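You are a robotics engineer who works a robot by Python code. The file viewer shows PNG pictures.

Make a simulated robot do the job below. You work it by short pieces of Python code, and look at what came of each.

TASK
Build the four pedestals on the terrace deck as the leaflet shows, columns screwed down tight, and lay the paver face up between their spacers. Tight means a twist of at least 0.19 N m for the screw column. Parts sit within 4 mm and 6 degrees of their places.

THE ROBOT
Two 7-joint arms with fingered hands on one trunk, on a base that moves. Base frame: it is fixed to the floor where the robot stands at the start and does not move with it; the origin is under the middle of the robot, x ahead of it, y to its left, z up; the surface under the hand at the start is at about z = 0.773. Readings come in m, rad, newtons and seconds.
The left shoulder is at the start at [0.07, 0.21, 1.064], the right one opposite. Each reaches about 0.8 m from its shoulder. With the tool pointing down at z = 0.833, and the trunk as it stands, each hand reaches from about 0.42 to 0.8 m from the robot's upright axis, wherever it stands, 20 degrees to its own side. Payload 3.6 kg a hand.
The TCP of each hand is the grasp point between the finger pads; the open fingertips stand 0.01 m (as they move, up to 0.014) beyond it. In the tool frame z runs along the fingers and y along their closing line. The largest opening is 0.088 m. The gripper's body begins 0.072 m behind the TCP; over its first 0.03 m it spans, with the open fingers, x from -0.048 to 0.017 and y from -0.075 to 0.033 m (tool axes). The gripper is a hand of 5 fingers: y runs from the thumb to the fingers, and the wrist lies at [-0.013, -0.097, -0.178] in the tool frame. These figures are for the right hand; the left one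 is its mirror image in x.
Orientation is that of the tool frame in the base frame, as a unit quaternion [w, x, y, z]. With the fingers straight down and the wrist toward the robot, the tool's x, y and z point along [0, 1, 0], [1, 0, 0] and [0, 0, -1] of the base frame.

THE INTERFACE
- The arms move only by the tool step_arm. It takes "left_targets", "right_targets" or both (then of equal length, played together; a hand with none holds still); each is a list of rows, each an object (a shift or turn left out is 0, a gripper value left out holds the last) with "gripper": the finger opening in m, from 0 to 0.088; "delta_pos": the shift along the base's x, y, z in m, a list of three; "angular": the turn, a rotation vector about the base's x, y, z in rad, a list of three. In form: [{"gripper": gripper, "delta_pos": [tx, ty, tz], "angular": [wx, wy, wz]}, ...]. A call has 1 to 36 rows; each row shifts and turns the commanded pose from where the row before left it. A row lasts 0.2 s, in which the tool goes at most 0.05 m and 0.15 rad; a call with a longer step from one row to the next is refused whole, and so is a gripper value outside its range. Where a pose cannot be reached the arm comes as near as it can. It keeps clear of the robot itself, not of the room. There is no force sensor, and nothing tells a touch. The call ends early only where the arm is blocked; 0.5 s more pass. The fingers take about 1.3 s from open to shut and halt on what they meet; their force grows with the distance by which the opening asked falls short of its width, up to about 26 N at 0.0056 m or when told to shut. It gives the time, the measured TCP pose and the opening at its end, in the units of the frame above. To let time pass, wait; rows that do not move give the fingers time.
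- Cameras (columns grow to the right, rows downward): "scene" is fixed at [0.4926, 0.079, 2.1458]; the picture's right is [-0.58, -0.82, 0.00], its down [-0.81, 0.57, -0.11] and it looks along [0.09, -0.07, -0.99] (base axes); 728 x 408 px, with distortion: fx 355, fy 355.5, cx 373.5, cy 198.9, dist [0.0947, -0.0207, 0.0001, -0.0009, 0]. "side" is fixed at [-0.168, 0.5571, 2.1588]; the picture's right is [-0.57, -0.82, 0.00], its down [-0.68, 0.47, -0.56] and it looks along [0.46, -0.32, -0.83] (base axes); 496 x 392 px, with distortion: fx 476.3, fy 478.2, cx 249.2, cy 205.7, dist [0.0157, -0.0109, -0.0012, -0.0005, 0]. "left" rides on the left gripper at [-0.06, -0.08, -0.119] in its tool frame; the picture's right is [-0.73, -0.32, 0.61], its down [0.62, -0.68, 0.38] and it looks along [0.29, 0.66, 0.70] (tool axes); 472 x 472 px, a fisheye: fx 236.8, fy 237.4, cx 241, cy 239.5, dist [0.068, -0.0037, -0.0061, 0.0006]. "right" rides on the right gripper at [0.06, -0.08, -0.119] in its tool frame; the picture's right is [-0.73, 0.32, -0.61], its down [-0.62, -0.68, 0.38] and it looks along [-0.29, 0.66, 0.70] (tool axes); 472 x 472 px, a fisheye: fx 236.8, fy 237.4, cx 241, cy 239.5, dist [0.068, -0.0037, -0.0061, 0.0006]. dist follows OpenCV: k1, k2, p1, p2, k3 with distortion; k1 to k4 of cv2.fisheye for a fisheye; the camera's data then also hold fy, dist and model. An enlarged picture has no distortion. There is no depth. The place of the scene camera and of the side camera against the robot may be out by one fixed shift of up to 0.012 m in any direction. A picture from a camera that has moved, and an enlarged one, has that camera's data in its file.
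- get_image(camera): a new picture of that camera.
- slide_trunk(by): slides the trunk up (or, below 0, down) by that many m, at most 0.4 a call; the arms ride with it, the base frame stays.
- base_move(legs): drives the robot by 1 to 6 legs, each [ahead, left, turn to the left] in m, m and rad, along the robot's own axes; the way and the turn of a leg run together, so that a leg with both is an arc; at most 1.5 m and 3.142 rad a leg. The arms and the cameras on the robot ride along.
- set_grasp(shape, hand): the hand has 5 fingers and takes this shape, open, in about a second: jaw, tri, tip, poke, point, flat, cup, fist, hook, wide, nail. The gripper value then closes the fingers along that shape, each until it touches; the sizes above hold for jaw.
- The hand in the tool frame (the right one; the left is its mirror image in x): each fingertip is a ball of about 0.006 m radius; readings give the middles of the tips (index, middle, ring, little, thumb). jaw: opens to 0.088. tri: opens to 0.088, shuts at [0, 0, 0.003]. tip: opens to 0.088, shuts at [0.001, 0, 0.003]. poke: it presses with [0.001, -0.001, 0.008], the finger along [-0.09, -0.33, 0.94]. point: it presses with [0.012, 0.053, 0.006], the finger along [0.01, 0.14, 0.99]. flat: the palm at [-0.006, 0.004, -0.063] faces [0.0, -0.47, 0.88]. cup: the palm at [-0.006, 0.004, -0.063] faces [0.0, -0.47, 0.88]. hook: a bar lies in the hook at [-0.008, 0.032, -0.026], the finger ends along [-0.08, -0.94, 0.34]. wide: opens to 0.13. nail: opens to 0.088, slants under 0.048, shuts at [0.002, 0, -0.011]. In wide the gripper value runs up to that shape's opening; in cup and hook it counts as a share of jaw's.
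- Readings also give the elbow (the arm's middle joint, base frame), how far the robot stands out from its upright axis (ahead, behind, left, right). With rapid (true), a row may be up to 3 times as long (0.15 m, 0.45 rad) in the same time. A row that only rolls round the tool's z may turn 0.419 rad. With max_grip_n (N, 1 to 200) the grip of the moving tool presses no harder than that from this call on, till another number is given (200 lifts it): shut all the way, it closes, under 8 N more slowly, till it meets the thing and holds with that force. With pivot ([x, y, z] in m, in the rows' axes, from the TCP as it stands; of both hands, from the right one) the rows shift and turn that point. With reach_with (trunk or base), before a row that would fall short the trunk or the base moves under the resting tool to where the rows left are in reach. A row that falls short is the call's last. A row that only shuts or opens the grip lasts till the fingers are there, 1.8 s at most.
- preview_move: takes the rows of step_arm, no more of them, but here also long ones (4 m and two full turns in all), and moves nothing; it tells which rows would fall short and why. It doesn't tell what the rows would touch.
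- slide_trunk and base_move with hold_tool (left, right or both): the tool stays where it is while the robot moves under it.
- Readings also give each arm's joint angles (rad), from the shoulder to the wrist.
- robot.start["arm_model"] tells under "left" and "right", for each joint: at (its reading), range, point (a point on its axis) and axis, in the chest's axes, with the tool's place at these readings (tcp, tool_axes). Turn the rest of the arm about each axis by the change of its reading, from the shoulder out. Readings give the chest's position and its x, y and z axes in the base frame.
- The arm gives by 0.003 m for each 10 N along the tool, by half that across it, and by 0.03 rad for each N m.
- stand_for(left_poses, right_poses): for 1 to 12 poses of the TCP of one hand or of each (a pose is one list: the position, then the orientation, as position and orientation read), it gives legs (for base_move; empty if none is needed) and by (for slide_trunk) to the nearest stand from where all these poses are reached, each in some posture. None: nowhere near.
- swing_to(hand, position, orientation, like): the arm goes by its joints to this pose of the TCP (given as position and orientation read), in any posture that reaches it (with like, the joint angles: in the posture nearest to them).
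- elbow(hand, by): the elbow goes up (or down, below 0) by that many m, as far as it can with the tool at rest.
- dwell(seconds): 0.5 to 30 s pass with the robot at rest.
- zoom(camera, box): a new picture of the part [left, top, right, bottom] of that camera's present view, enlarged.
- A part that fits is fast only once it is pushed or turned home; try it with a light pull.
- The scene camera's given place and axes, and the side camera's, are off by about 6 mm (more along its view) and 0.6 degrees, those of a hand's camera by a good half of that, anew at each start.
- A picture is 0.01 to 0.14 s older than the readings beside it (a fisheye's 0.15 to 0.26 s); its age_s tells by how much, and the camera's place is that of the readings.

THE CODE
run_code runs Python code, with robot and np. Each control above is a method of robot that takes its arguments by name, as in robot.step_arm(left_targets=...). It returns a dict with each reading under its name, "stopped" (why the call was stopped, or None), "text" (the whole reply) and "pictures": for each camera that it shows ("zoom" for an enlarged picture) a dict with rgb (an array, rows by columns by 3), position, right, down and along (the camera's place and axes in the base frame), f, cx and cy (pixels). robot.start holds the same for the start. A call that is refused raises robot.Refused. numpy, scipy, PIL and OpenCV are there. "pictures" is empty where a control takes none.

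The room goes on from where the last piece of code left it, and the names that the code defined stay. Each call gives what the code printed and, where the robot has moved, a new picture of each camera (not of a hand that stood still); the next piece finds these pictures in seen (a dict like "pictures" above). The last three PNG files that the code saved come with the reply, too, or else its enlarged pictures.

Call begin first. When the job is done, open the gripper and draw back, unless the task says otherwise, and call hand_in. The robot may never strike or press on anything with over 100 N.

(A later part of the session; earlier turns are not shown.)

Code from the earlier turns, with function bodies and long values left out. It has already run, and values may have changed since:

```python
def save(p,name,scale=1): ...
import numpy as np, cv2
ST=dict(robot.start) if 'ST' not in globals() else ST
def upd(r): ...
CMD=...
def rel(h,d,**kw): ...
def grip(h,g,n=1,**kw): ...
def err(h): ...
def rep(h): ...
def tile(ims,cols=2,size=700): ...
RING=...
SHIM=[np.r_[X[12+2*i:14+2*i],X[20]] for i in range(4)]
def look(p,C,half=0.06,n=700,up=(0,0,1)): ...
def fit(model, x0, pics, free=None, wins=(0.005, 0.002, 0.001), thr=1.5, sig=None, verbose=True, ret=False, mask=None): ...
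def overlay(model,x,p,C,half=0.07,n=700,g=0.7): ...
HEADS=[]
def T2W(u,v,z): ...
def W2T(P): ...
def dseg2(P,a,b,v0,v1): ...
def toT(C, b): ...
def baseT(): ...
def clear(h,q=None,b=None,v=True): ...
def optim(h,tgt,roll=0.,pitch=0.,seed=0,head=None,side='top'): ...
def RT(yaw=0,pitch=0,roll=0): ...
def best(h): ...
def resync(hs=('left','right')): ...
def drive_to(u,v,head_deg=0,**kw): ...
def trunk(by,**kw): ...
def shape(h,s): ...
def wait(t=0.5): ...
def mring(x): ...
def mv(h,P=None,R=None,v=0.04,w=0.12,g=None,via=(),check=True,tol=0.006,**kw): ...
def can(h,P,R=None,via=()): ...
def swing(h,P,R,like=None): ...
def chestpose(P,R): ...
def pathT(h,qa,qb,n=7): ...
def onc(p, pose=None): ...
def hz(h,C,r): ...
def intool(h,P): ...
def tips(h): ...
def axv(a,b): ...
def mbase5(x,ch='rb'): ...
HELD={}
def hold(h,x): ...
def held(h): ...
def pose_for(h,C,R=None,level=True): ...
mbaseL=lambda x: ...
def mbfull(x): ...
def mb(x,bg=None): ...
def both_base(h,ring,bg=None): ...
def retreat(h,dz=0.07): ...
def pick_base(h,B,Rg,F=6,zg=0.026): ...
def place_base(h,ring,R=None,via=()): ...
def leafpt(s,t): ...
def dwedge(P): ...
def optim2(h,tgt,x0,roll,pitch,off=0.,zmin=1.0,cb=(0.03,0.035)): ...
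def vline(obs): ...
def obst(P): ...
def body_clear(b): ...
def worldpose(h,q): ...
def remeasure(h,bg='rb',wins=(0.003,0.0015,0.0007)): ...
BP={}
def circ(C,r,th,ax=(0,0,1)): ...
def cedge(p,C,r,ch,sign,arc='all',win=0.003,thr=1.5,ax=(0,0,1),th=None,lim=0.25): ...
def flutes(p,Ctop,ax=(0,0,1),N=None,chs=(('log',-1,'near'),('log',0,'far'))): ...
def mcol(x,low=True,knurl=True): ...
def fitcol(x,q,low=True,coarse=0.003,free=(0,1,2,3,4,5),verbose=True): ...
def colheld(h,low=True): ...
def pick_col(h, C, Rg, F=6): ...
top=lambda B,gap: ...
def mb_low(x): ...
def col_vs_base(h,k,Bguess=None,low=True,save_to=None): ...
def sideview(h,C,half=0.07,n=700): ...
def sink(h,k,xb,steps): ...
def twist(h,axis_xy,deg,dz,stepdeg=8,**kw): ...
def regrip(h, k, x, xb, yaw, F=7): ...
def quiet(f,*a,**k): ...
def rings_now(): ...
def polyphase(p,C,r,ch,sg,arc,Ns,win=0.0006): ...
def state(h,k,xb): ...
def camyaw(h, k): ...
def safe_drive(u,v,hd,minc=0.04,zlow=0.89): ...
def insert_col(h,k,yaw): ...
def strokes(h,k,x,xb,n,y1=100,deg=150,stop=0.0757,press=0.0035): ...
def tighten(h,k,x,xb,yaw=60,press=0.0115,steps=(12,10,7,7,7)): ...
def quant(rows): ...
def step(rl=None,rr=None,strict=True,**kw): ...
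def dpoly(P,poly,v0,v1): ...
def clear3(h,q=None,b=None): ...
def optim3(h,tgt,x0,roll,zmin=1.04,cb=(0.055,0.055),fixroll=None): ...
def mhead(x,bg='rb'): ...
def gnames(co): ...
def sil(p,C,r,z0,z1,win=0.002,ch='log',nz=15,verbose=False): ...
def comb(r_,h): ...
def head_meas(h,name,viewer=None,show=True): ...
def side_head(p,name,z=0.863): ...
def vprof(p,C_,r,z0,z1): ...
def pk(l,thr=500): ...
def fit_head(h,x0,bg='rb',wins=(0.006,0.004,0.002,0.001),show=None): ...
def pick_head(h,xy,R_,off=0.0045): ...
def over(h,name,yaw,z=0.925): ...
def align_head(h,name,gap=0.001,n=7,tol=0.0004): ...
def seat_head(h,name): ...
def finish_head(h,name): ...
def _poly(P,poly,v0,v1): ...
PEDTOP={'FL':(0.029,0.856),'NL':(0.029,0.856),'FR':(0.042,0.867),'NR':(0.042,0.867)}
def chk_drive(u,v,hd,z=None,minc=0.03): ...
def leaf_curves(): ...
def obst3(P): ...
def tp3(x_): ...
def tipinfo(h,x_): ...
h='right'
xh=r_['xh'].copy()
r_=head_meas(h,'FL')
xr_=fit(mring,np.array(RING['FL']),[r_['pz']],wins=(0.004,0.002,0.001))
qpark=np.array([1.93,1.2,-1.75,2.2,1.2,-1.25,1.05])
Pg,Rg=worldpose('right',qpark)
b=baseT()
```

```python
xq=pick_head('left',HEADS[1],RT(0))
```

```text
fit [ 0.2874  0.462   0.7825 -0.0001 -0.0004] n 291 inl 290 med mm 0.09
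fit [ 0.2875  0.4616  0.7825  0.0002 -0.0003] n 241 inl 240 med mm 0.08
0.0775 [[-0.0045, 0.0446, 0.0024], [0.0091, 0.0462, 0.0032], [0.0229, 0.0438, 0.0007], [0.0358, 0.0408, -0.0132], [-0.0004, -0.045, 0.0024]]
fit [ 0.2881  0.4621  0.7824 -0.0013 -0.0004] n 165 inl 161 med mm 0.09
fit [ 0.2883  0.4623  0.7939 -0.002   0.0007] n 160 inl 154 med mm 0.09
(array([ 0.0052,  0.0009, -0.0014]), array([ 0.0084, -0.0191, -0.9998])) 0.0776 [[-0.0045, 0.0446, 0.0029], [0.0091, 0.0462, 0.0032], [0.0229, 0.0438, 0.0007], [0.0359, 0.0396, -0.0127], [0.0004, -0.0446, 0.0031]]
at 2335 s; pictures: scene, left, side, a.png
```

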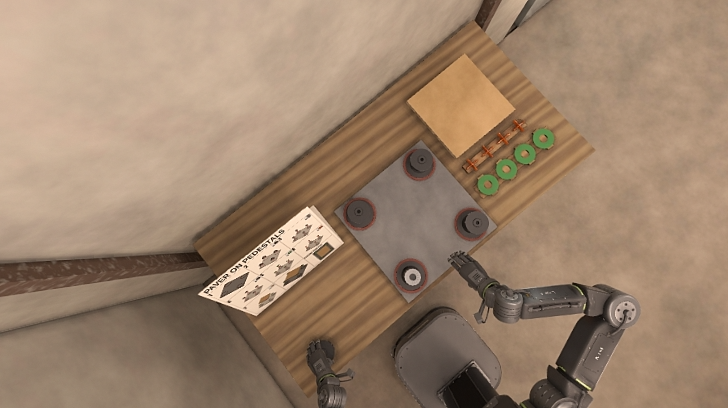

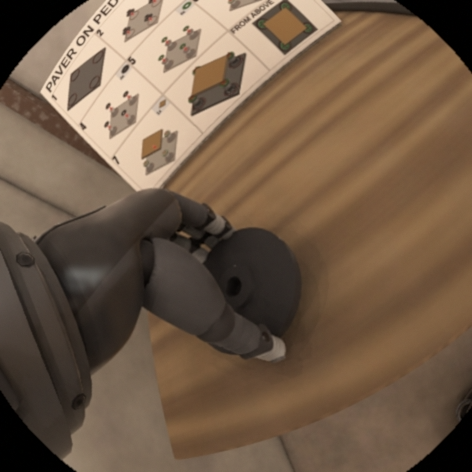

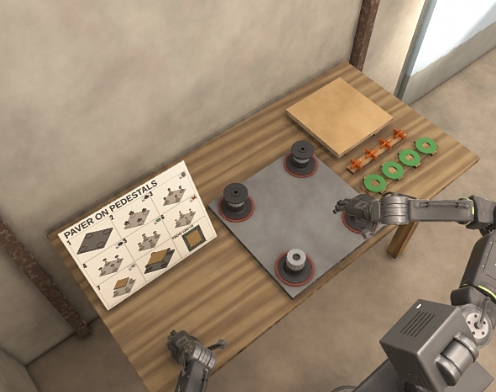

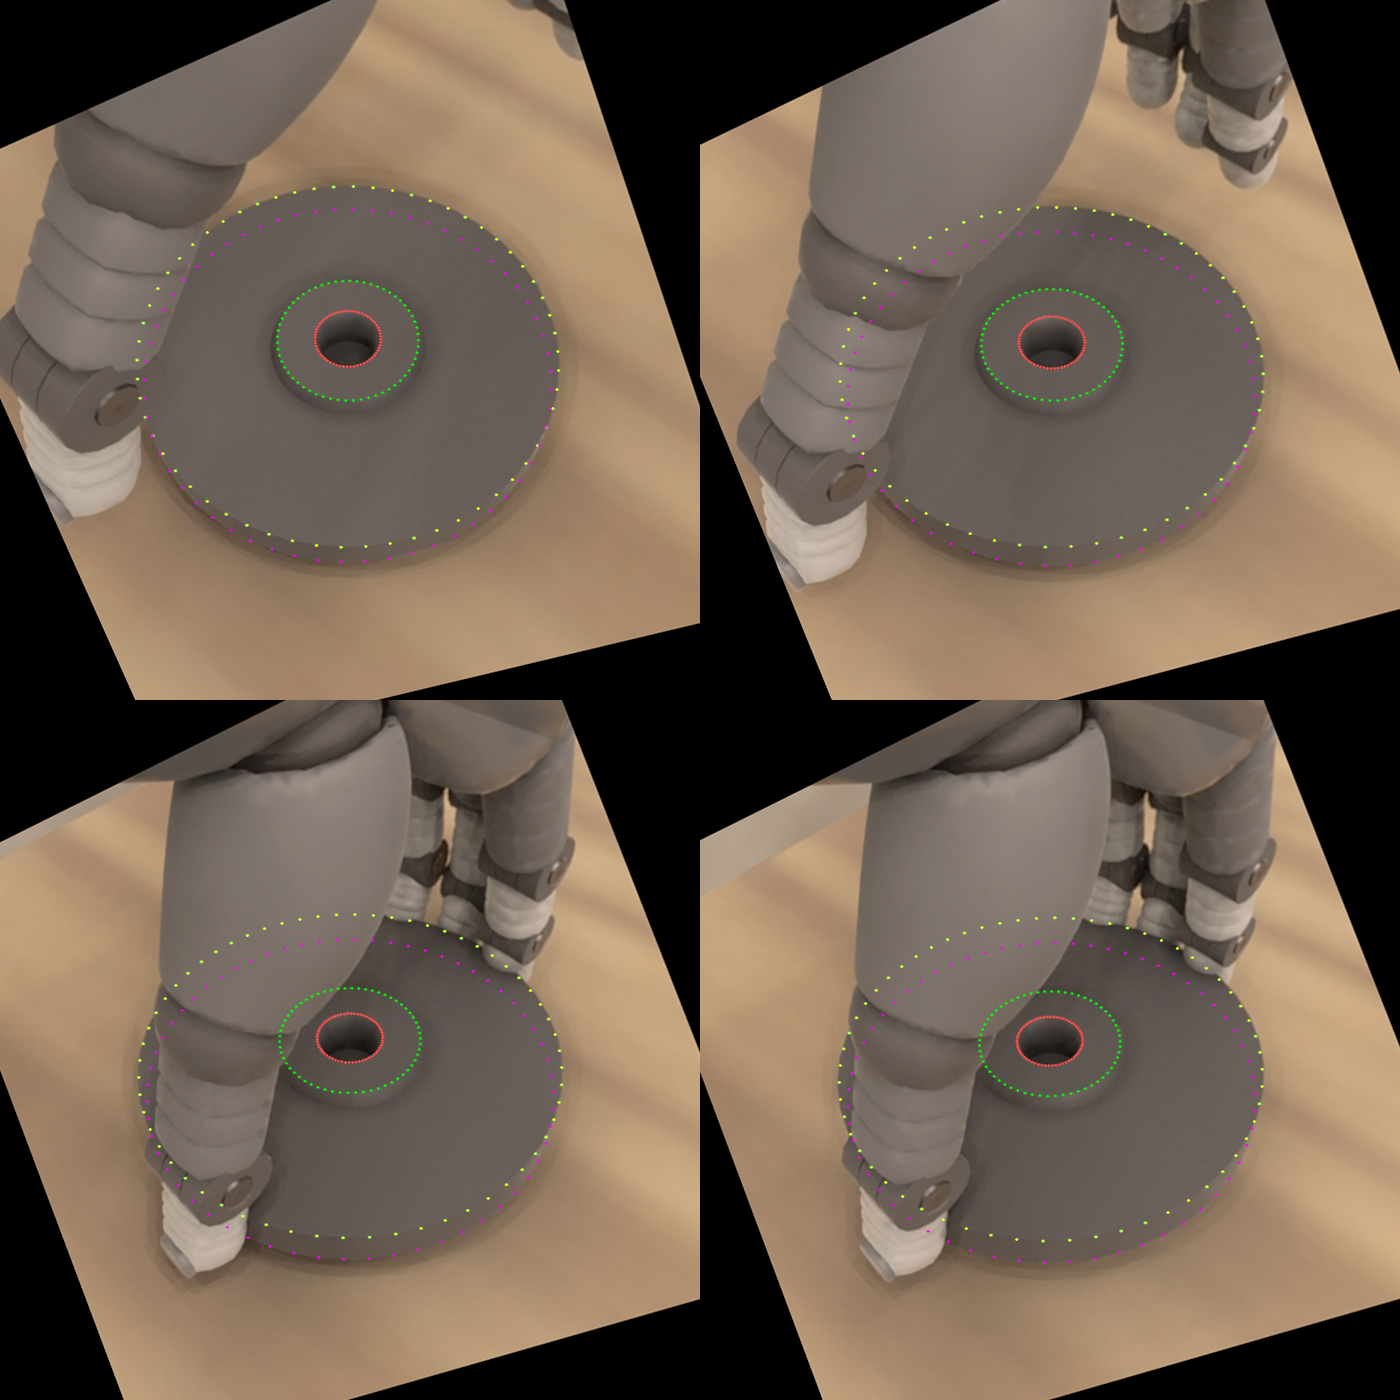

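```python
mv('left',T2W(-0.17,0.53,0.95),RT(0),via=[(CMD['left'][0]+[0,0,0.06],CMD['left'][1])],v=0.03)
assert chk_drive(-0.68,-0.06,0); _=drive_to(-0.68,-0.06,0); resync()
over('left','NL',0)
r_=seat_head('left','NL'); print(r_.get('ok'))
```

```text
{'sheet': (0.278, 'left', 'tips'), 'strut': (0.278, 'left', 'tips'), 'foot': (0.281, 'left', 'tips'), 'ped': (0.084, 'left', 'tips'), 'wall': (0.595, 'left', 'fing'), 'body': (0.304,)}
base now [-0.6806 -0.0602] head -0.14 z 1.1003
left cmd [0.3201 0.0363 0.9236] yaw 4.4 err mm [ 0.6 -0.3  1. ] deg [0.3  0.11 0.35] fk-cmd [-0.4 -1.1  0.2] grip 0.0787 q [ 1.72  1.   -1.73  2.04  1.05 -1.22  1.16] chestz 1.0995
base [0.3216 0.0415 0.7791] head-base mm [ -1.48   0.09 146.36] gap mm 51.5 tilt deg [0.09 0.26]
  stem offset mm [-1.51  0.  ]
base [0.3211 0.0423 0.7791] head-base mm [ 0.46 -0.7  98.7 ] gap mm 3.8 tilt deg [-0.17  1.56]
  stem offset mm [ 0.52 -1.25]
base [0.3203 0.0427 0.7803] head-base mm [ 0.81 -0.4  96.16] gap mm 1.3 tilt deg [-0.03  0.05]
  stem offset mm [ 0.82 -0.42]
base [0.3201 0.0429 0.7803] head-base mm [ 0.43 -0.64 95.82] gap mm 0.9 tilt deg [-0.27 -0.12]
  stem offset mm [ 0.52 -0.6 ]
base [0.3197 0.0432 0.7804] head-base mm [ 0.47 -0.52 95.87] gap mm 1.0 tilt deg [-0.17 -0.21]
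  stem offset mm [ 0.52 -0.45]
base [0.3206 0.0432 0.7801] head-base mm [-0.88  0.28 96.32] gap mm 1.4 tilt deg [-0.18 -0.35]
  stem offset mm [-0.82  0.41]
base [0.3202 0.0429 0.7801] head-base mm [ 0.04  0.35 95.83] gap mm 0.9 tilt deg [-0.16 -0.34]
  stem offset mm [0.09 0.47]
base [0.3201 0.0426 0.7803] head-base mm [ 0.06 -0.11 95.7 ] gap mm 0.8 tilt deg [-0.24  0.36]
  stem offset mm [ 0.14 -0.23]
base [0.3199 0.0427 0.7791] head-base mm [ 0.33  0.24 94.71] gap mm -0.2 tilt deg [-0.08  0.05]
  stem offset mm [0.35 0.22]
NOT IN
None
at 2350 s; pictures: scene, right, left, side, 2666_zoom.png, 2671_zoom.png, 2676_zoom.png
```

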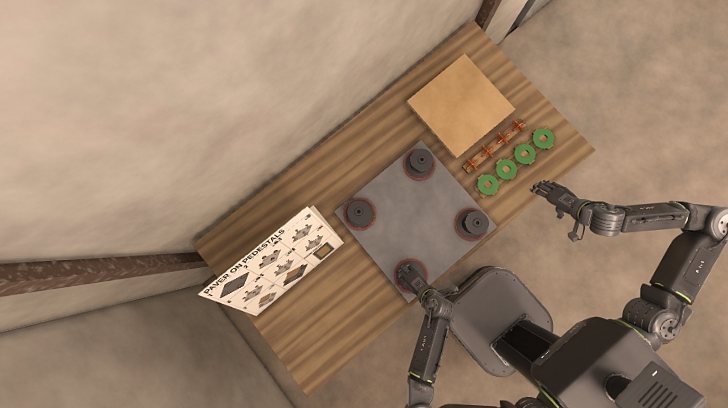

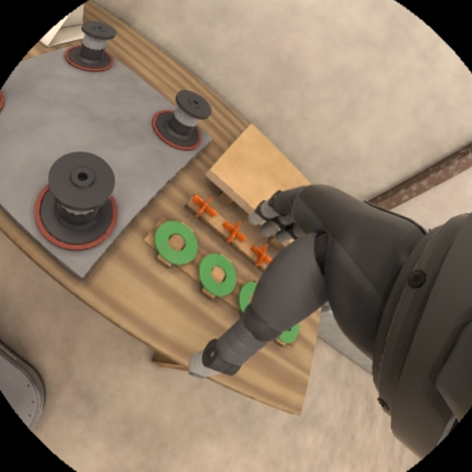

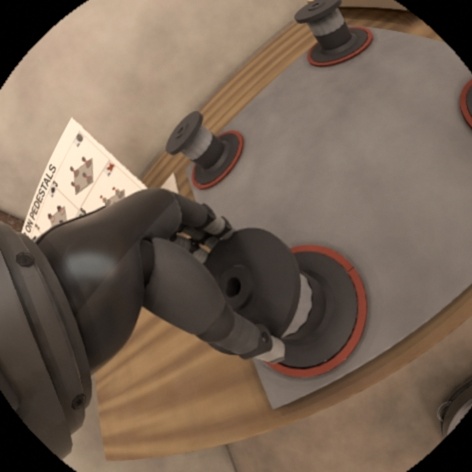

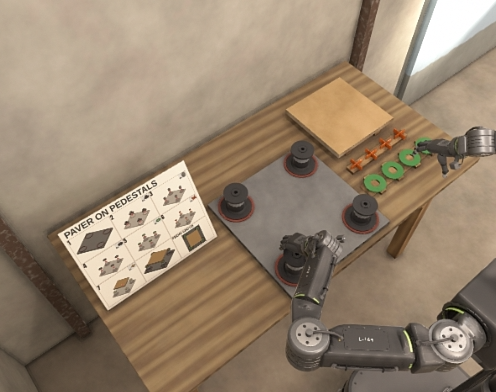

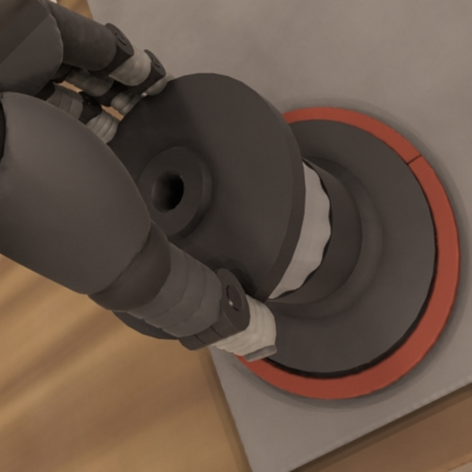

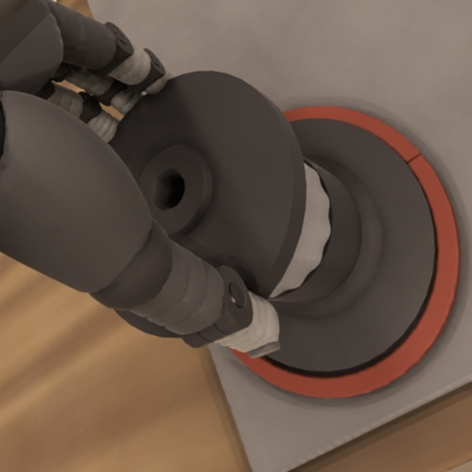

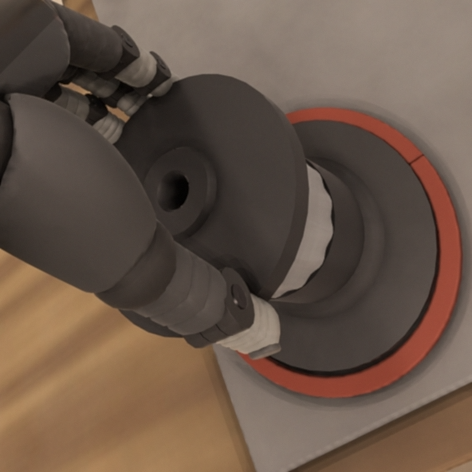

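```python
def wiggle(h,r=0.0006,dz=-0.001,n=8,turns=1):
    P0,R_=CMD[h]; pts=[]
    for i in range(1,n*turns+1):
        a=2*np.pi*i/n
        pts.append((P0+np.array([r*np.cos(a),r*np.sin(a),dz*min(1,2*i/(n*turns))]),R_))
    mv(h,P0+[0,0,dz],R_,via=pts,v=0.002,check=False)
rel('left',[-0.0002,-0.0002,-0.001],v=0.002); wait(0.5)
r_=head_meas('left','NL',show=False); print(err('left')[0])
if r_['gap']>-0.0007:
    wiggle('left',dz=0.0); wait(0.5)
    r_=head_meas('left','NL'); print(err('left')[0])
```

```text
base [0.3201 0.0428 0.7799] head-base mm [ 0.03 -0.24 92.61] gap mm -2.3 tilt deg [-0.33  0.31]
  stem offset mm [ 0.14 -0.35]
[ 1.0921  0.084  -0.8341]
at 2351 s; pictures: scene, side, 2682_zoom.png
```

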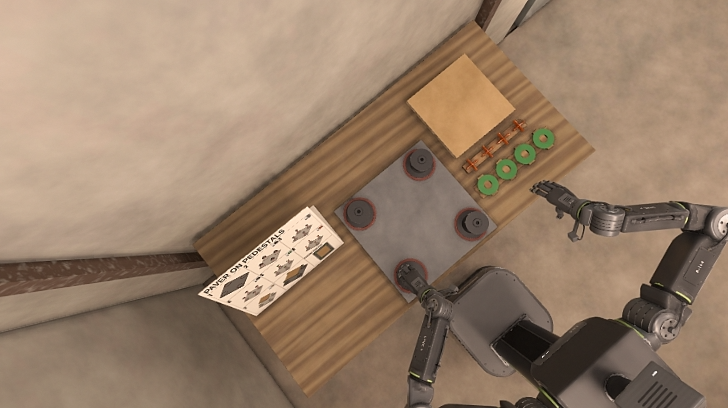

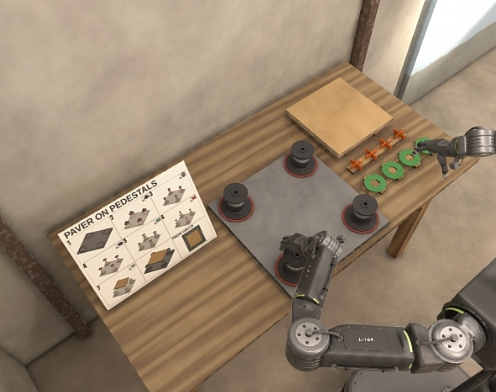

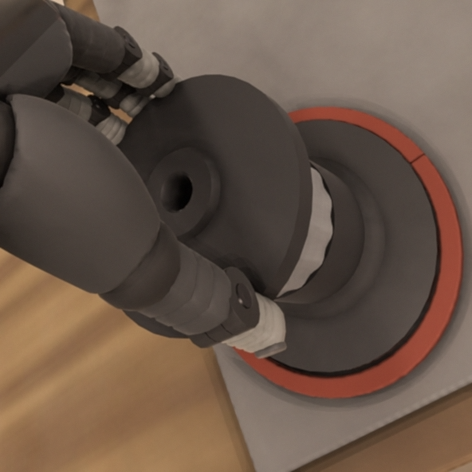

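```python
for dz in(-0.004,None):
    g0=r_['gap']
    if dz is None: dz=-(0.0115+g0)-0.0012
    rel('left',[0,0,dz],v=0.002); wait(0.5)
    r_=head_meas('left','NL',show=False)
assert r_['gap']<-0.0105
finish_head('left','NL')
PEDTOP['NL']=(0.042,0.867)
```

```text
base [0.3201 0.0427 0.78  ] head-base mm [-0.06 -0.11 88.51] gap mm -6.4 tilt deg [-0.29  0.45]
  stem offset mm [ 0.04 -0.27]
base [0.3199 0.043  0.7793] head-base mm [ 0.16  0.09 83.13] gap mm -11.8 tilt deg [-0.11  0.32]
  stem offset mm [ 0.2  -0.02]
base [0.3205 0.0429 0.7756] head-base mm [-0.2   0.3  83.38] gap mm -11.5 tilt deg [-0.03  0.52]
  stem offset mm [-0.19  0.11]
base [0.3204 0.0426 0.7782] head-base mm [-0.4   0.36 83.44] gap mm -11.5 tilt deg [-0.52  0.39]
  stem offset mm [-0.22  0.22]
at 2362 s; pictures: scene, left, side, a.png
```

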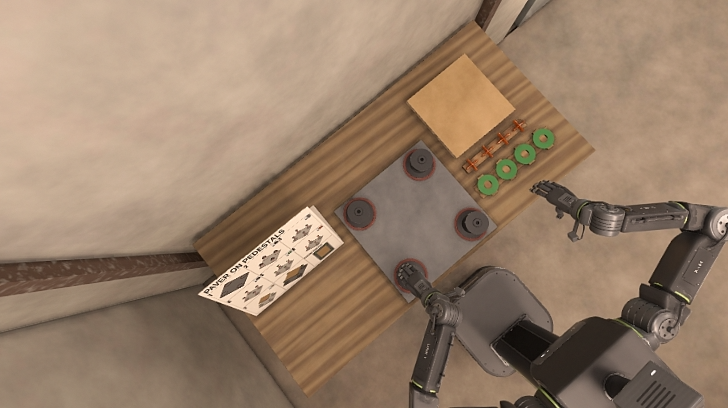

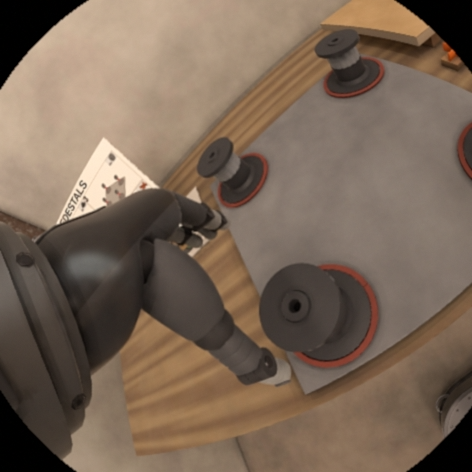

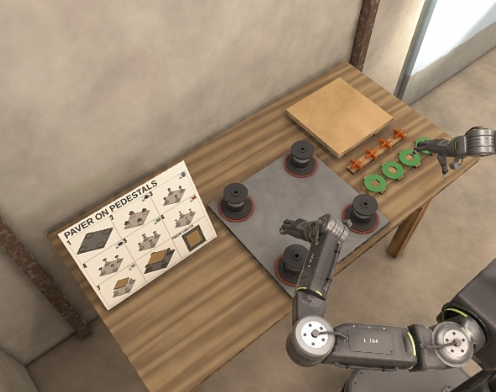

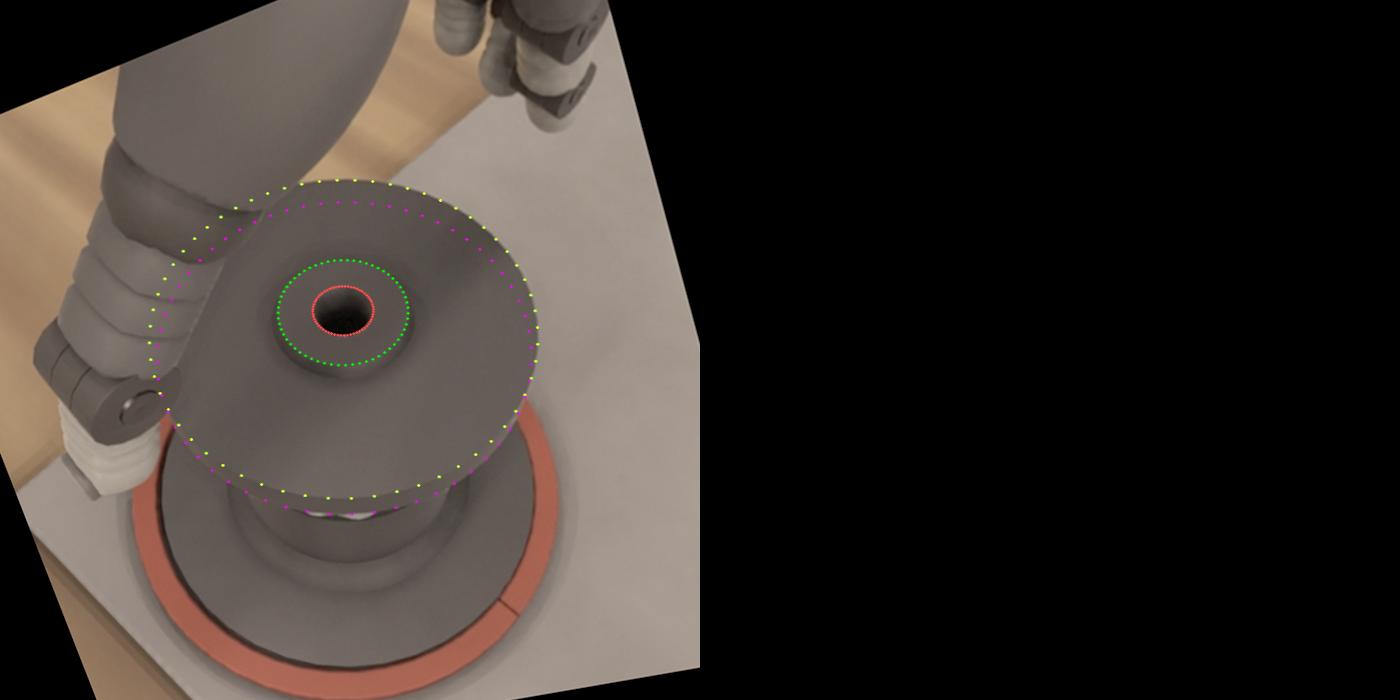

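```python
b=baseT()
mv('left',T2W(b[0]+0.46,b[1]+0.26,1.0),RT(0))
shape('right','tri'); grip('right',0.088,n=2)
assert chk_drive(-0.60,-0.16,0); _=drive_to(-0.60,-0.16,0); resync()
print([W2T(np.array([*s_[:2],0.776])).round(4) for s_ in SHIM])
S_=np.array([*SHIM[0][:2],0.776])
mv('right',S_+[0,0,0.07],RT(45)); wait(0.5); rep('right'); print(ST['right_fingertips'])
pw,pz=hz('right',S_,0.07)
C2=T2W(0.025,-0.31,0.79)
pw,pz2=hz('right',C2,0.05)
save(tile([look(pz,S_,0.075),look(pz2,C2,0.05)]),'a.png')
```

```text
{'sheet': (0.311, 'left', 'tips'), 'strut': (0.353, 'left', 'fing'), 'foot': (0.327, 'left', 'tips'), 'ped': (0.124, 'left', 'thumb'), 'wall': (0.563, 'left', 'fing'), 'body': (0.319,)}
base now [-0.599  -0.1587] head -0.14 z 1.0993
[array([-0.0798, -0.3073,  0.776 ]), array([-0.0799, -0.4022,  0.776 ]), array([-0.0799, -0.4971,  0.776 ]), array([-0.0798, -0.592 ,  0.776 ])]
right cmd [ 0.4284 -0.4107  0.846 ] yaw 49.4 err mm [-0.2  0.8  0.6] deg [-0.   -0.35  0.1 ] fk-cmd [-0.9  1.3  1. ] grip 0.0809 q [ 1.54  0.94 -1.78  1.89  1.31 -0.71  0.26] chestz 1.1041
[[0.0065, 0.0494, 0.0021], [-0.0074, 0.0503, 0.0034], [-0.0214, -0.0055, -0.0449], [-0.0305, -0.0067, -0.0523], [-0.0003, -0.0513, 0.0009]]
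at 2373 s; pictures: scene, right, left, side, a.png
```

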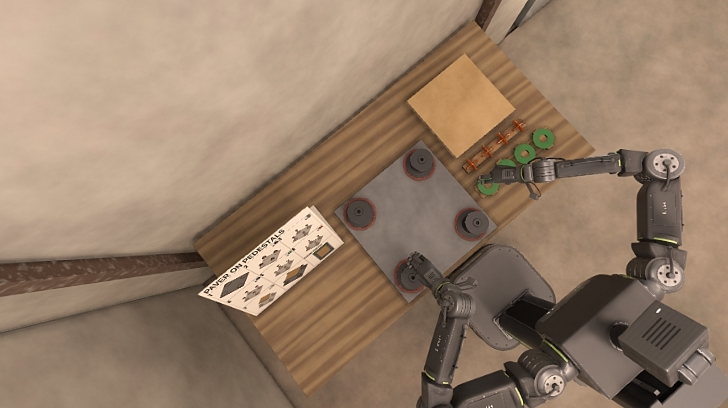

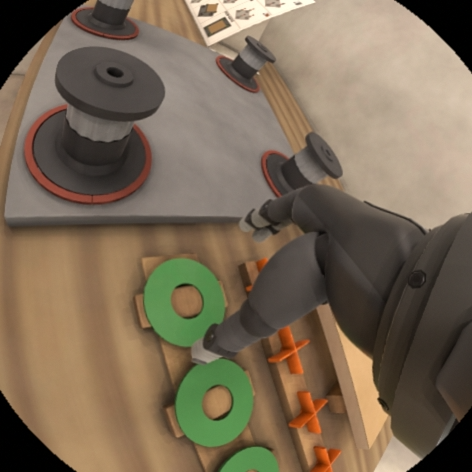

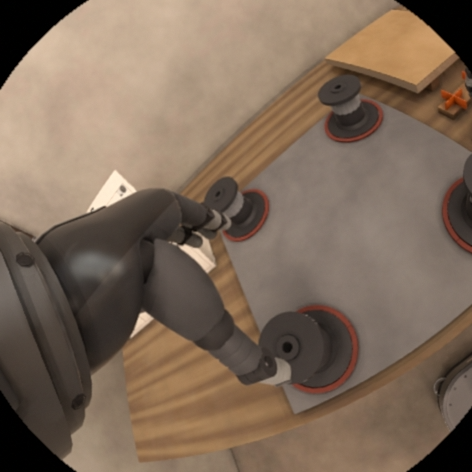

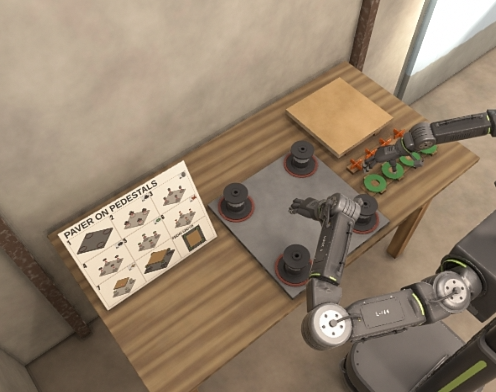

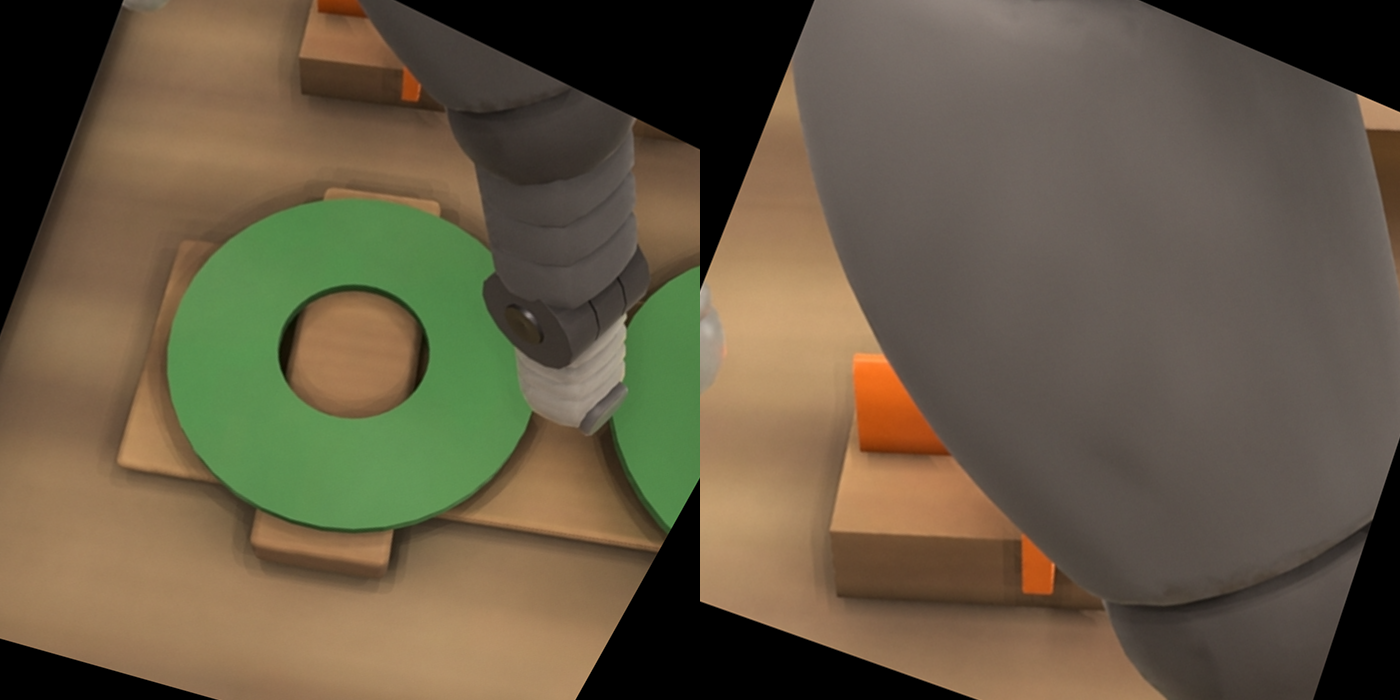

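```python
def mshim(x,ro=0.040,ri=0.016,th=0.003):
    a=axv(x[3],x[4]); c=np.array(x[:3])
    return [(c,ro,'gr',-1,'far',a),(c-th*a,ro,'gr',-1,'near',a),(c,ri,'gr',1,'near',a),(c-th*a,ri,'gr',1,'far',a),(c,ro,'log',-1,'near',a),(c,ri,'log',1,'far',a)]
print(axv(0.001,0), mhead(np.array([0,0,0,0.001,0]))[0][5])
xs=fit(mshim,np.array([*S_,0,0]),[pz],wins=(0.005,0.003,0.001))
xs7=fit(lambda x:mshim(x,0.040,x[5],x[6]),np.array([*xs,0.016,0.003]),[pz],wins=(0.002,0.001)); print(xs7)
ims=[overlay(mshim,xs,pz,S_,0.06)]
Rs=RT(52)
def tps(x_,R_,dz=0.0): return np.array([x_[0],x_[1],x_[2]-0.0015+dz])-R_@np.array([0,0,0.0030])
mv('right',tps(xs,Rs)+[0,0,0.018],Rs,v=0.02); wait(0.5)
pw,pzb=hz('right',S_,0.06)
xs=fit(mshim,xs,[pzb],wins=(0.004,0.002,0.001))
xs7=fit(lambda x:mshim(x,x[7],x[5],x[6]),np.array([*xs,0.016,0.003,0.04]),[pz,pzb],wins=(0.002,0.001)); print(xs7)
ims.append(overlay(mshim,xs,pzb,S_,0.06))
save(tile(ims),'a.png')
```

```text
[0.001 0.    1.   ] [0.01   0.     0.9999]
fit [ 0.4291 -0.4113  0.7756  0.0035  0.0012] n 225 inl 213 med mm 0.10
fit [ 0.429  -0.4113  0.7756  0.0088 -0.0029  0.0162  0.0021] n 237 inl 234 med mm 0.04
[ 0.429  -0.4113  0.7756  0.0088 -0.0029  0.0162  0.0021]
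fit [ 0.4276 -0.4111  0.7763 -0.004   0.0042] n 214 inl 209 med mm 0.09
fit [ 0.4298 -0.4102  0.7728  0.0017 -0.0002  0.0166  0.0025  0.041 ] n 345 inl 296 med mm 0.10
[ 0.4298 -0.4102  0.7728  0.0017 -0.0002  0.0166  0.0025  0.041 ]
at 2380 s; pictures: scene, right, side, a.png
```

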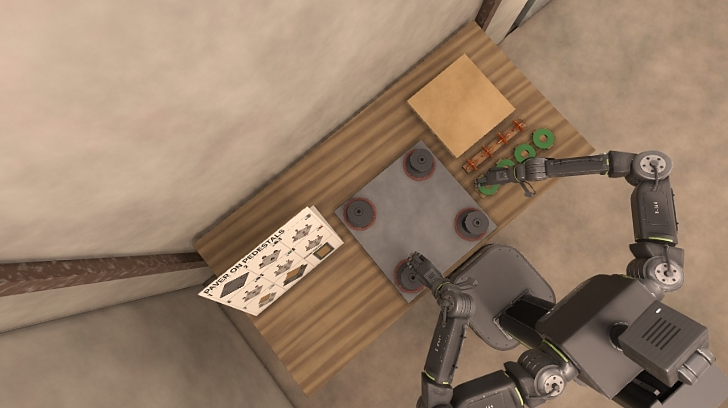

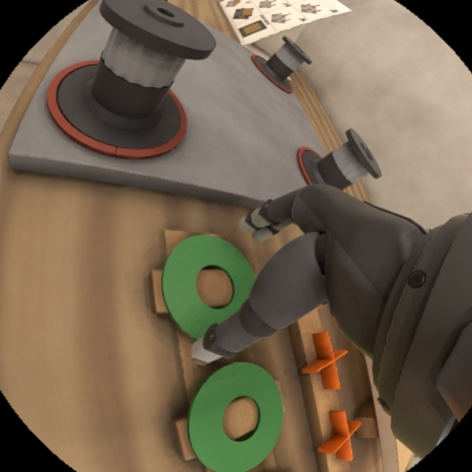

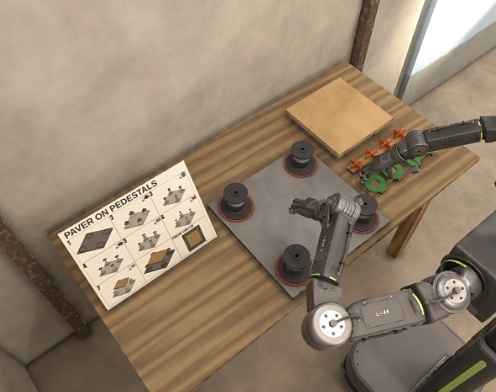

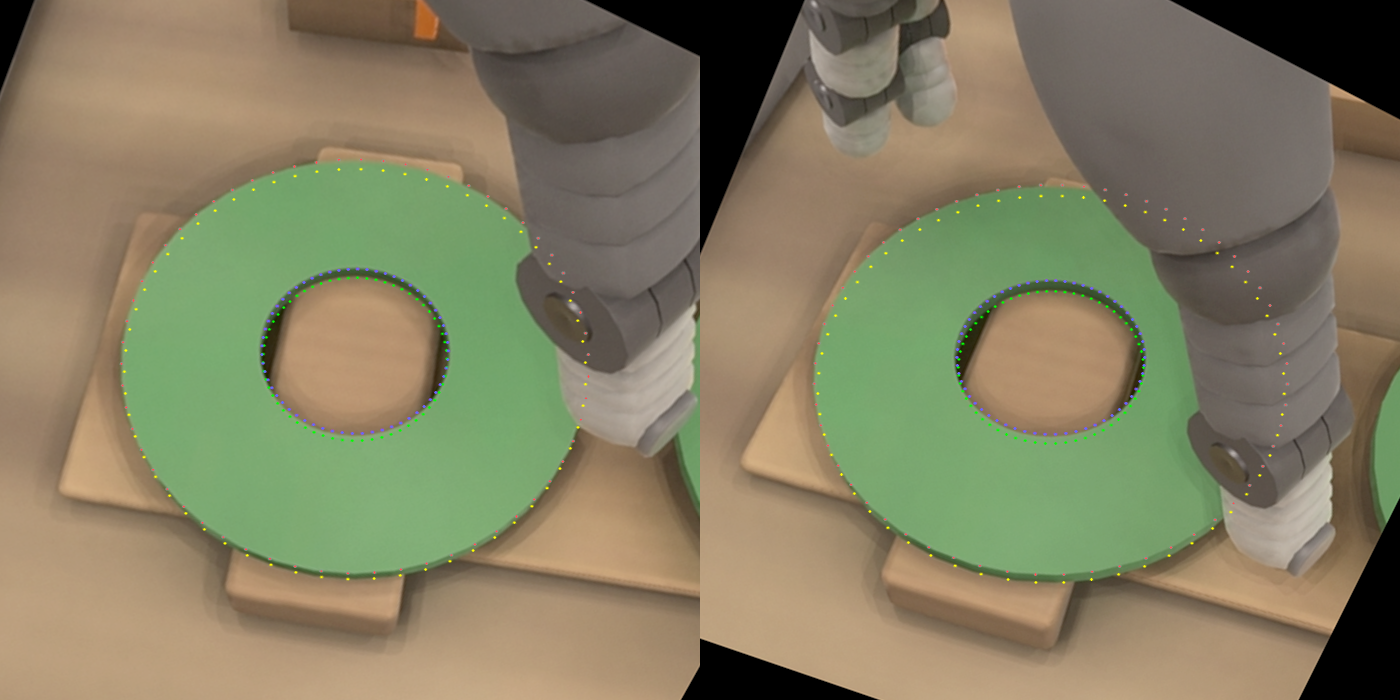

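```python
def mshim(x,ro=0.040,ri=0.0162,th=0.0025):
    a=axv(x[3]*10,x[4]*10); c=np.array(x[:3])
    return [(c,ro,'gr',-1,'far',a),(c-th*a,ro,'gr',-1,'near',a),(c,ri,'gr',1,'near',a),(c-th*a,ri,'gr',1,'far',a),(c,ro,'log',-1,'near',a),(c,ri,'log',1,'far',a)]
for p_ in (pz,pzb):
    x7=fit(lambda x:mshim(x,0.040,x[5],x[6]),np.array([*xs[:3],0,0,0.016,0.0025]),[p_],free=(0,1,2,5,6),wins=(0.003,0.002,0.001))
def fit_shim(h,x0,free=(0,1,2,3,4),wins=(0.004,0.002,0.001),show=None):
    pw,pz=hz(h,np.array(x0[:3]),0.06)
    x_=fit(mshim,np.array(x0,float).copy(),[pz],free=free,wins=wins)
    if show is not None: show.append(overlay(mshim,x_,pz,np.array(x0[:3]),0.06))
    return x_
xs=fit(mshim,np.array([*xs[:3],0,0]),[pzb],free=(0,1,2),wins=(0.003,0.002,0.001))
def tps(x_,R_,dz=0.0): return np.array([x_[0],x_[1],x_[2]-0.00125+dz])-R_@np.array([0,0,0.0030])
mv('right',tps(xs,Rs),Rs,v=0.008); wait(0.5)
xs=fit_shim('right',xs,free=(0,1,2),show=(ims:=[])); print((tps(xs,Rs)-CMD['right'][0])*1e3)
def tipinfo(h,x_,mid=0.004,idx=(0,1,2,3,4)):
    for i in idx:
        t_=ST[h+'_fingertips'][i]
        w=CMD[h][0]+CMD[h][1]@np.array(t_)-x_[:3]; print('  ',np.round([np.hypot(*w[:2])*1e3,np.degrees(np.arctan2(w[1],w[0])),(w[2]+mid)*1e3],1))
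tipinfo('right',xs,0.00125,(0,1,4))
save(tile(ims),'a.png')
```

```text
fit [ 0.4292 -0.4112  0.7751  0.      0.      0.0162  0.0021] n 241 inl 240 med mm 0.04
fit [ 0.4276 -0.4109  0.7759  0.      0.      0.0162  0.0025] n 236 inl 227 med mm 0.04
fit [ 0.4276 -0.411   0.776   0.      0.    ] n 233 inl 228 med mm 0.05
fit [ 0.4278 -0.4117  0.7754  0.      0.    ] n 221 inl 212 med mm 0.06
[ 0.1619 -0.7543 -0.6129]
   [50.4 64.4  1.5]
   [51.3 48.7  0.2]
   [  50.8 -123.9    2.7]
at 2385 s; pictures: scene, right, side, a.png
```

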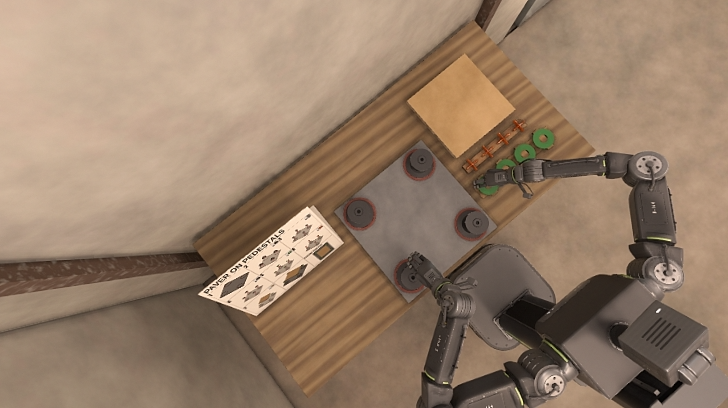

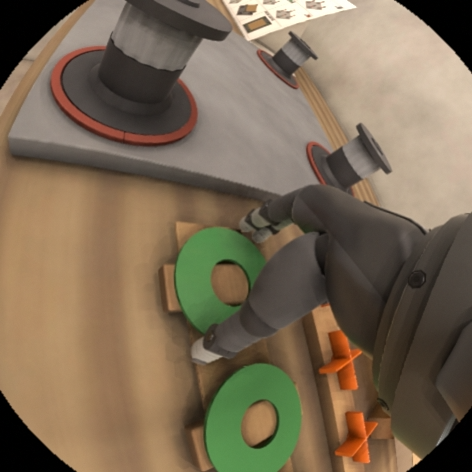

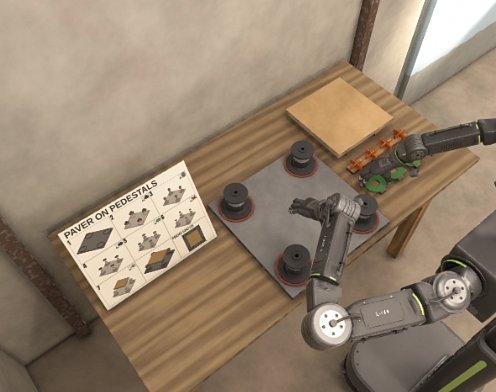

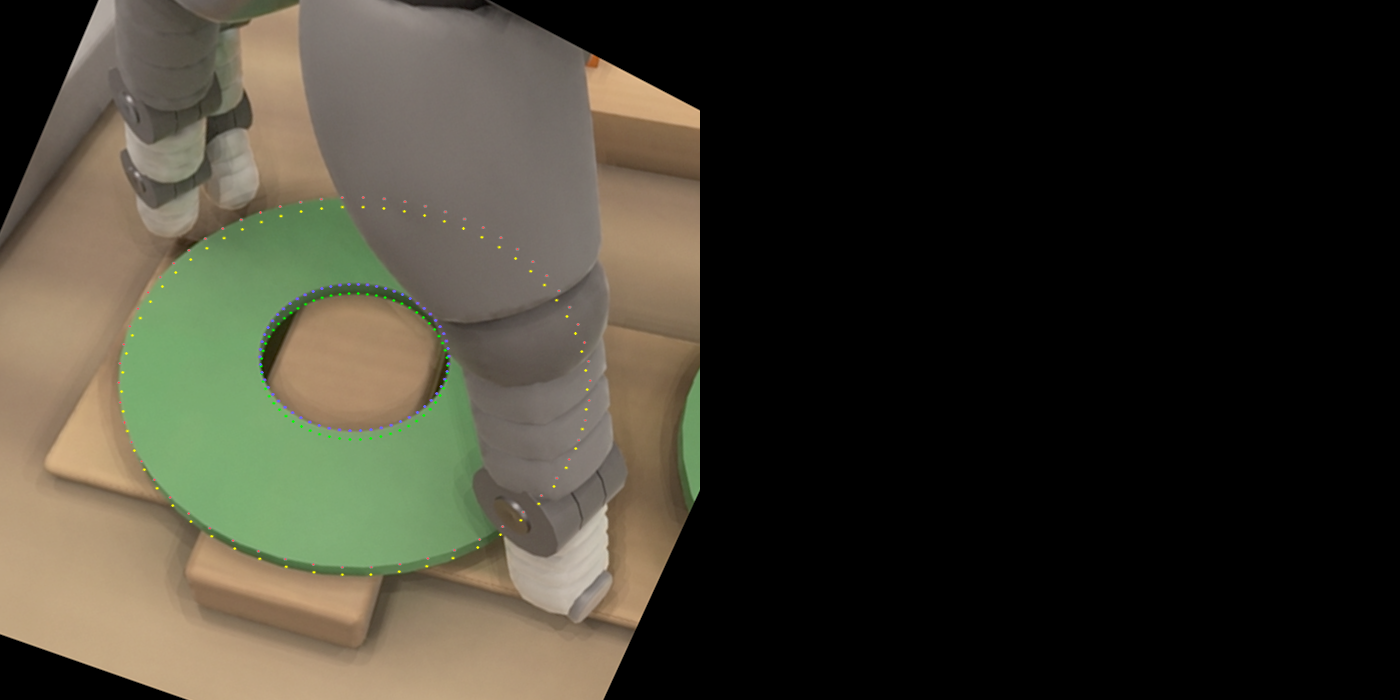

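```python
rel('right',[0.0002,-0.0006,-0.0013],v=0.002)
grip('right',0.068,n=3,max_grip_n=4); wait(0.7); rep('right')
xs2=fit_shim('right',xs,show=(ims:=[])); tipinfo('right',xs2,0.00125,(0,1,4))
grip('right',0.068,n=2,max_grip_n=7)
hold('right',xs2)
rel('right',[0,0,0.006],v=0.003); wait(0.5)
xs3=fit_shim('right',held('right'),show=ims); tipinfo('right',xs3,0.00125,(0,1,4)); hold('right',xs3); print(HELD['right'])
save(tile(ims),'a.png')
```

```text
right cmd [ 0.4278 -0.4116  0.7764] yaw 56.4 err mm [1.2 0.6 1.1] deg [-0.02 -0.09 -0.11] fk-cmd [0.7 1.5 1.2] grip 0.0711 q [ 1.39  0.89 -1.81  1.75  1.38 -0.58  0.01] chestz 1.1041
fit [ 0.429  -0.4109  0.7755  0.0012 -0.0009] n 217 inl 209 med mm 0.06
   [43.  67.7 -1.4]
   [43.5 48.3 -1. ]
   [  44.5 -124.9    0.2]
fit [ 0.4291 -0.4114  0.7818  0.0044 -0.002 ] n 189 inl 183 med mm 0.09
   [43.3 67.  -1.3]
   [42.7 46.6 -0.6]
   [  42.6 -124.6   -0.6]
(array([-0.0009,  0.0008,  0.0006]), array([-0.048 ,  0.008 , -0.9988]))
at 2393 s; pictures: scene, right, side, a.png
```

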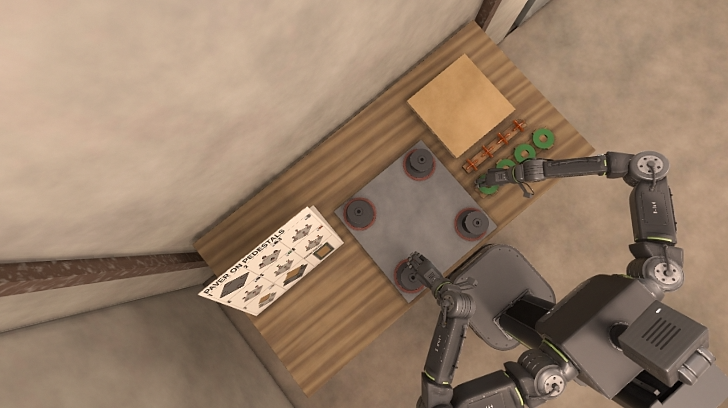

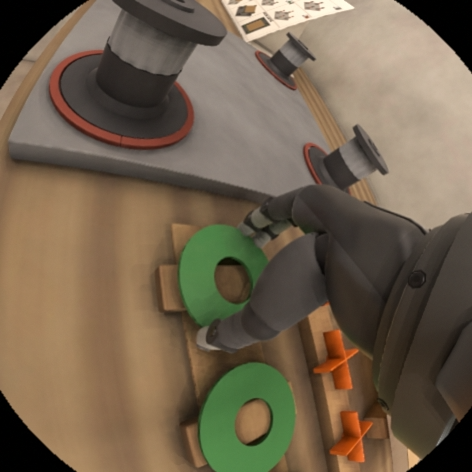

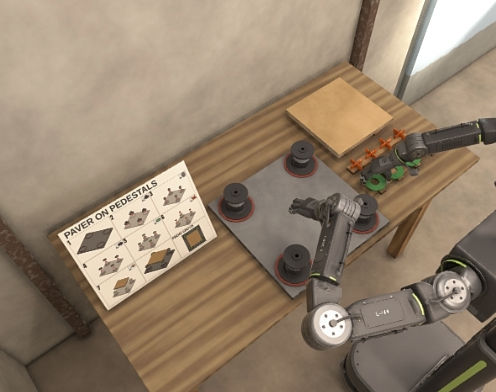

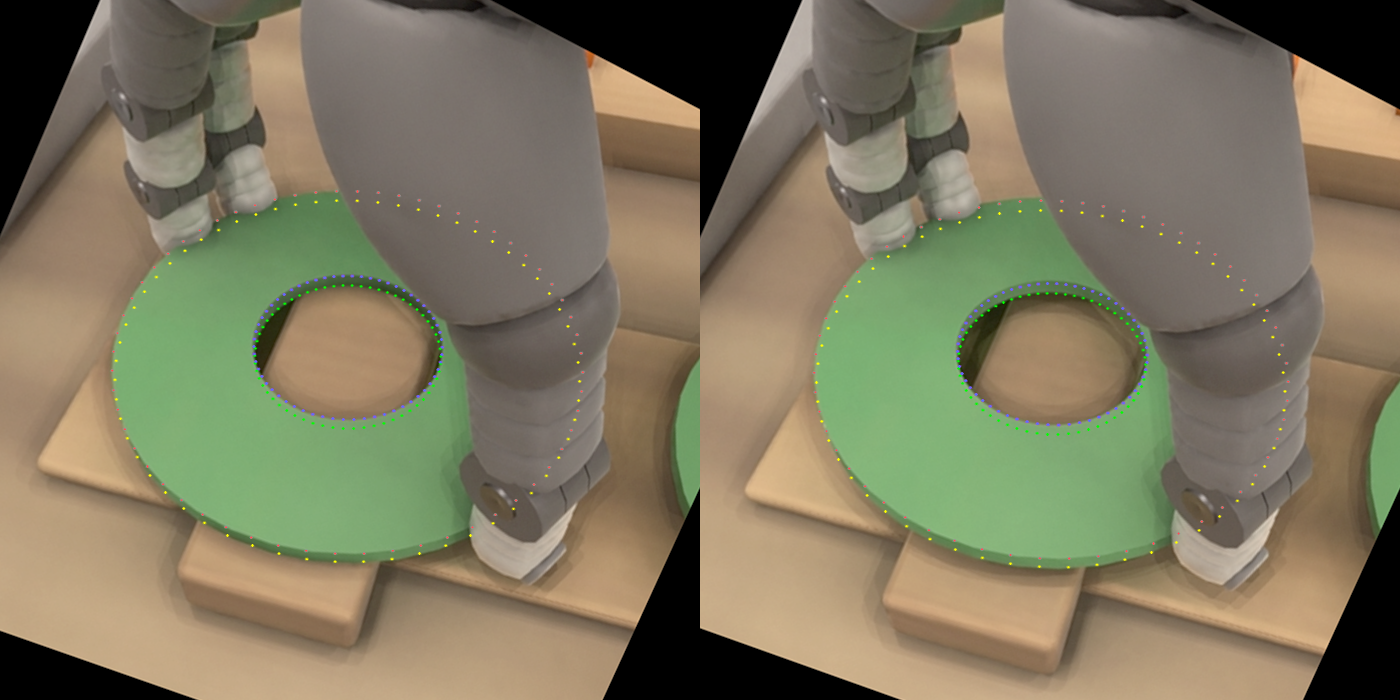

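```python
def mshim(x,ro=0.040,ri=0.0162,th=0.0025):
    a=axv(x[3]*10,x[4]*10); c=np.array(x[:3])
    return [(c,ro,'gr',-1,'far',a),(c-th*a,ro,'gr',-1,'near',a),(c,ri,'gr',1,'near',a),(c-th*a,ri,'gr',1,'far',a)]
wait(1.5)
xs3=fit_shim('right',held('right'),show=(ims:=[])); hold('right',xs3); print(HELD['right'])
rel('right',[0,0,0.12],v=0.025); wait(0.5)
xs3=fit_shim('right',held('right'),show=ims); hold('right',xs3); print(HELD['right'])
P,R=pose_for('right',np.array([*BP['NR'][:2],0.895]),RT(30))
mv('right',P,R,v=0.025); wait(0.5)
xs3=fit_shim('right',held('right'),show=ims); hold('right',xs3); print(HELD['right'])
C_=np.array([*BP['NR'][:2],0.85])
pw,pz=hz('right',C_,0.075)
xb_=fit(mb_low,np.array([*BP['NR'][:2],0.7795,0,0]),[pz],free=(0,1,2),wins=(0.005,0.003,0.002,0.001))
xh=fit(lambda x:mhead(x,'log')[1:3],np.array([*xb_[:2],xb_[2]+0.0829,0,0]),[pz],free=(0,1),wins=(0.002,0.001))
ims.append(overlay(lambda x:mhead(x,'log'),xh,pz,C_,0.08))
save(tile(ims),'a.png')
```

```text
fit [ 0.4291 -0.4113  0.7817  0.0042 -0.0022] n 134 inl 134 med mm 0.10
(array([-0.0009,  0.0009,  0.0007]), array([-0.0476,  0.0055, -0.9989]))
fit [ 0.4299 -0.411   0.9014  0.0023 -0.0019] n 138 inl 138 med mm 0.05
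(array([-0.0014,  0.0016,  0.0011]), array([-0.0302, -0.0033, -0.9995]))
fit [ 0.3451 -0.2613  0.8941  0.001  -0.001 ] n 125 inl 121 med mm 0.06
(array([-0.002 ,  0.0022,  0.002 ]), array([-0.0445, -0.0012, -0.999 ]))
fit [ 0.3463 -0.2629  0.7793  0.      0.    ] n 105 inl 94 med mm 0.14
fit [ 0.346  -0.2634  0.8622  0.      0.    ] n 25 inl 25 med mm 0.04
at 2399 s; pictures: scene, right, side, a.png
```

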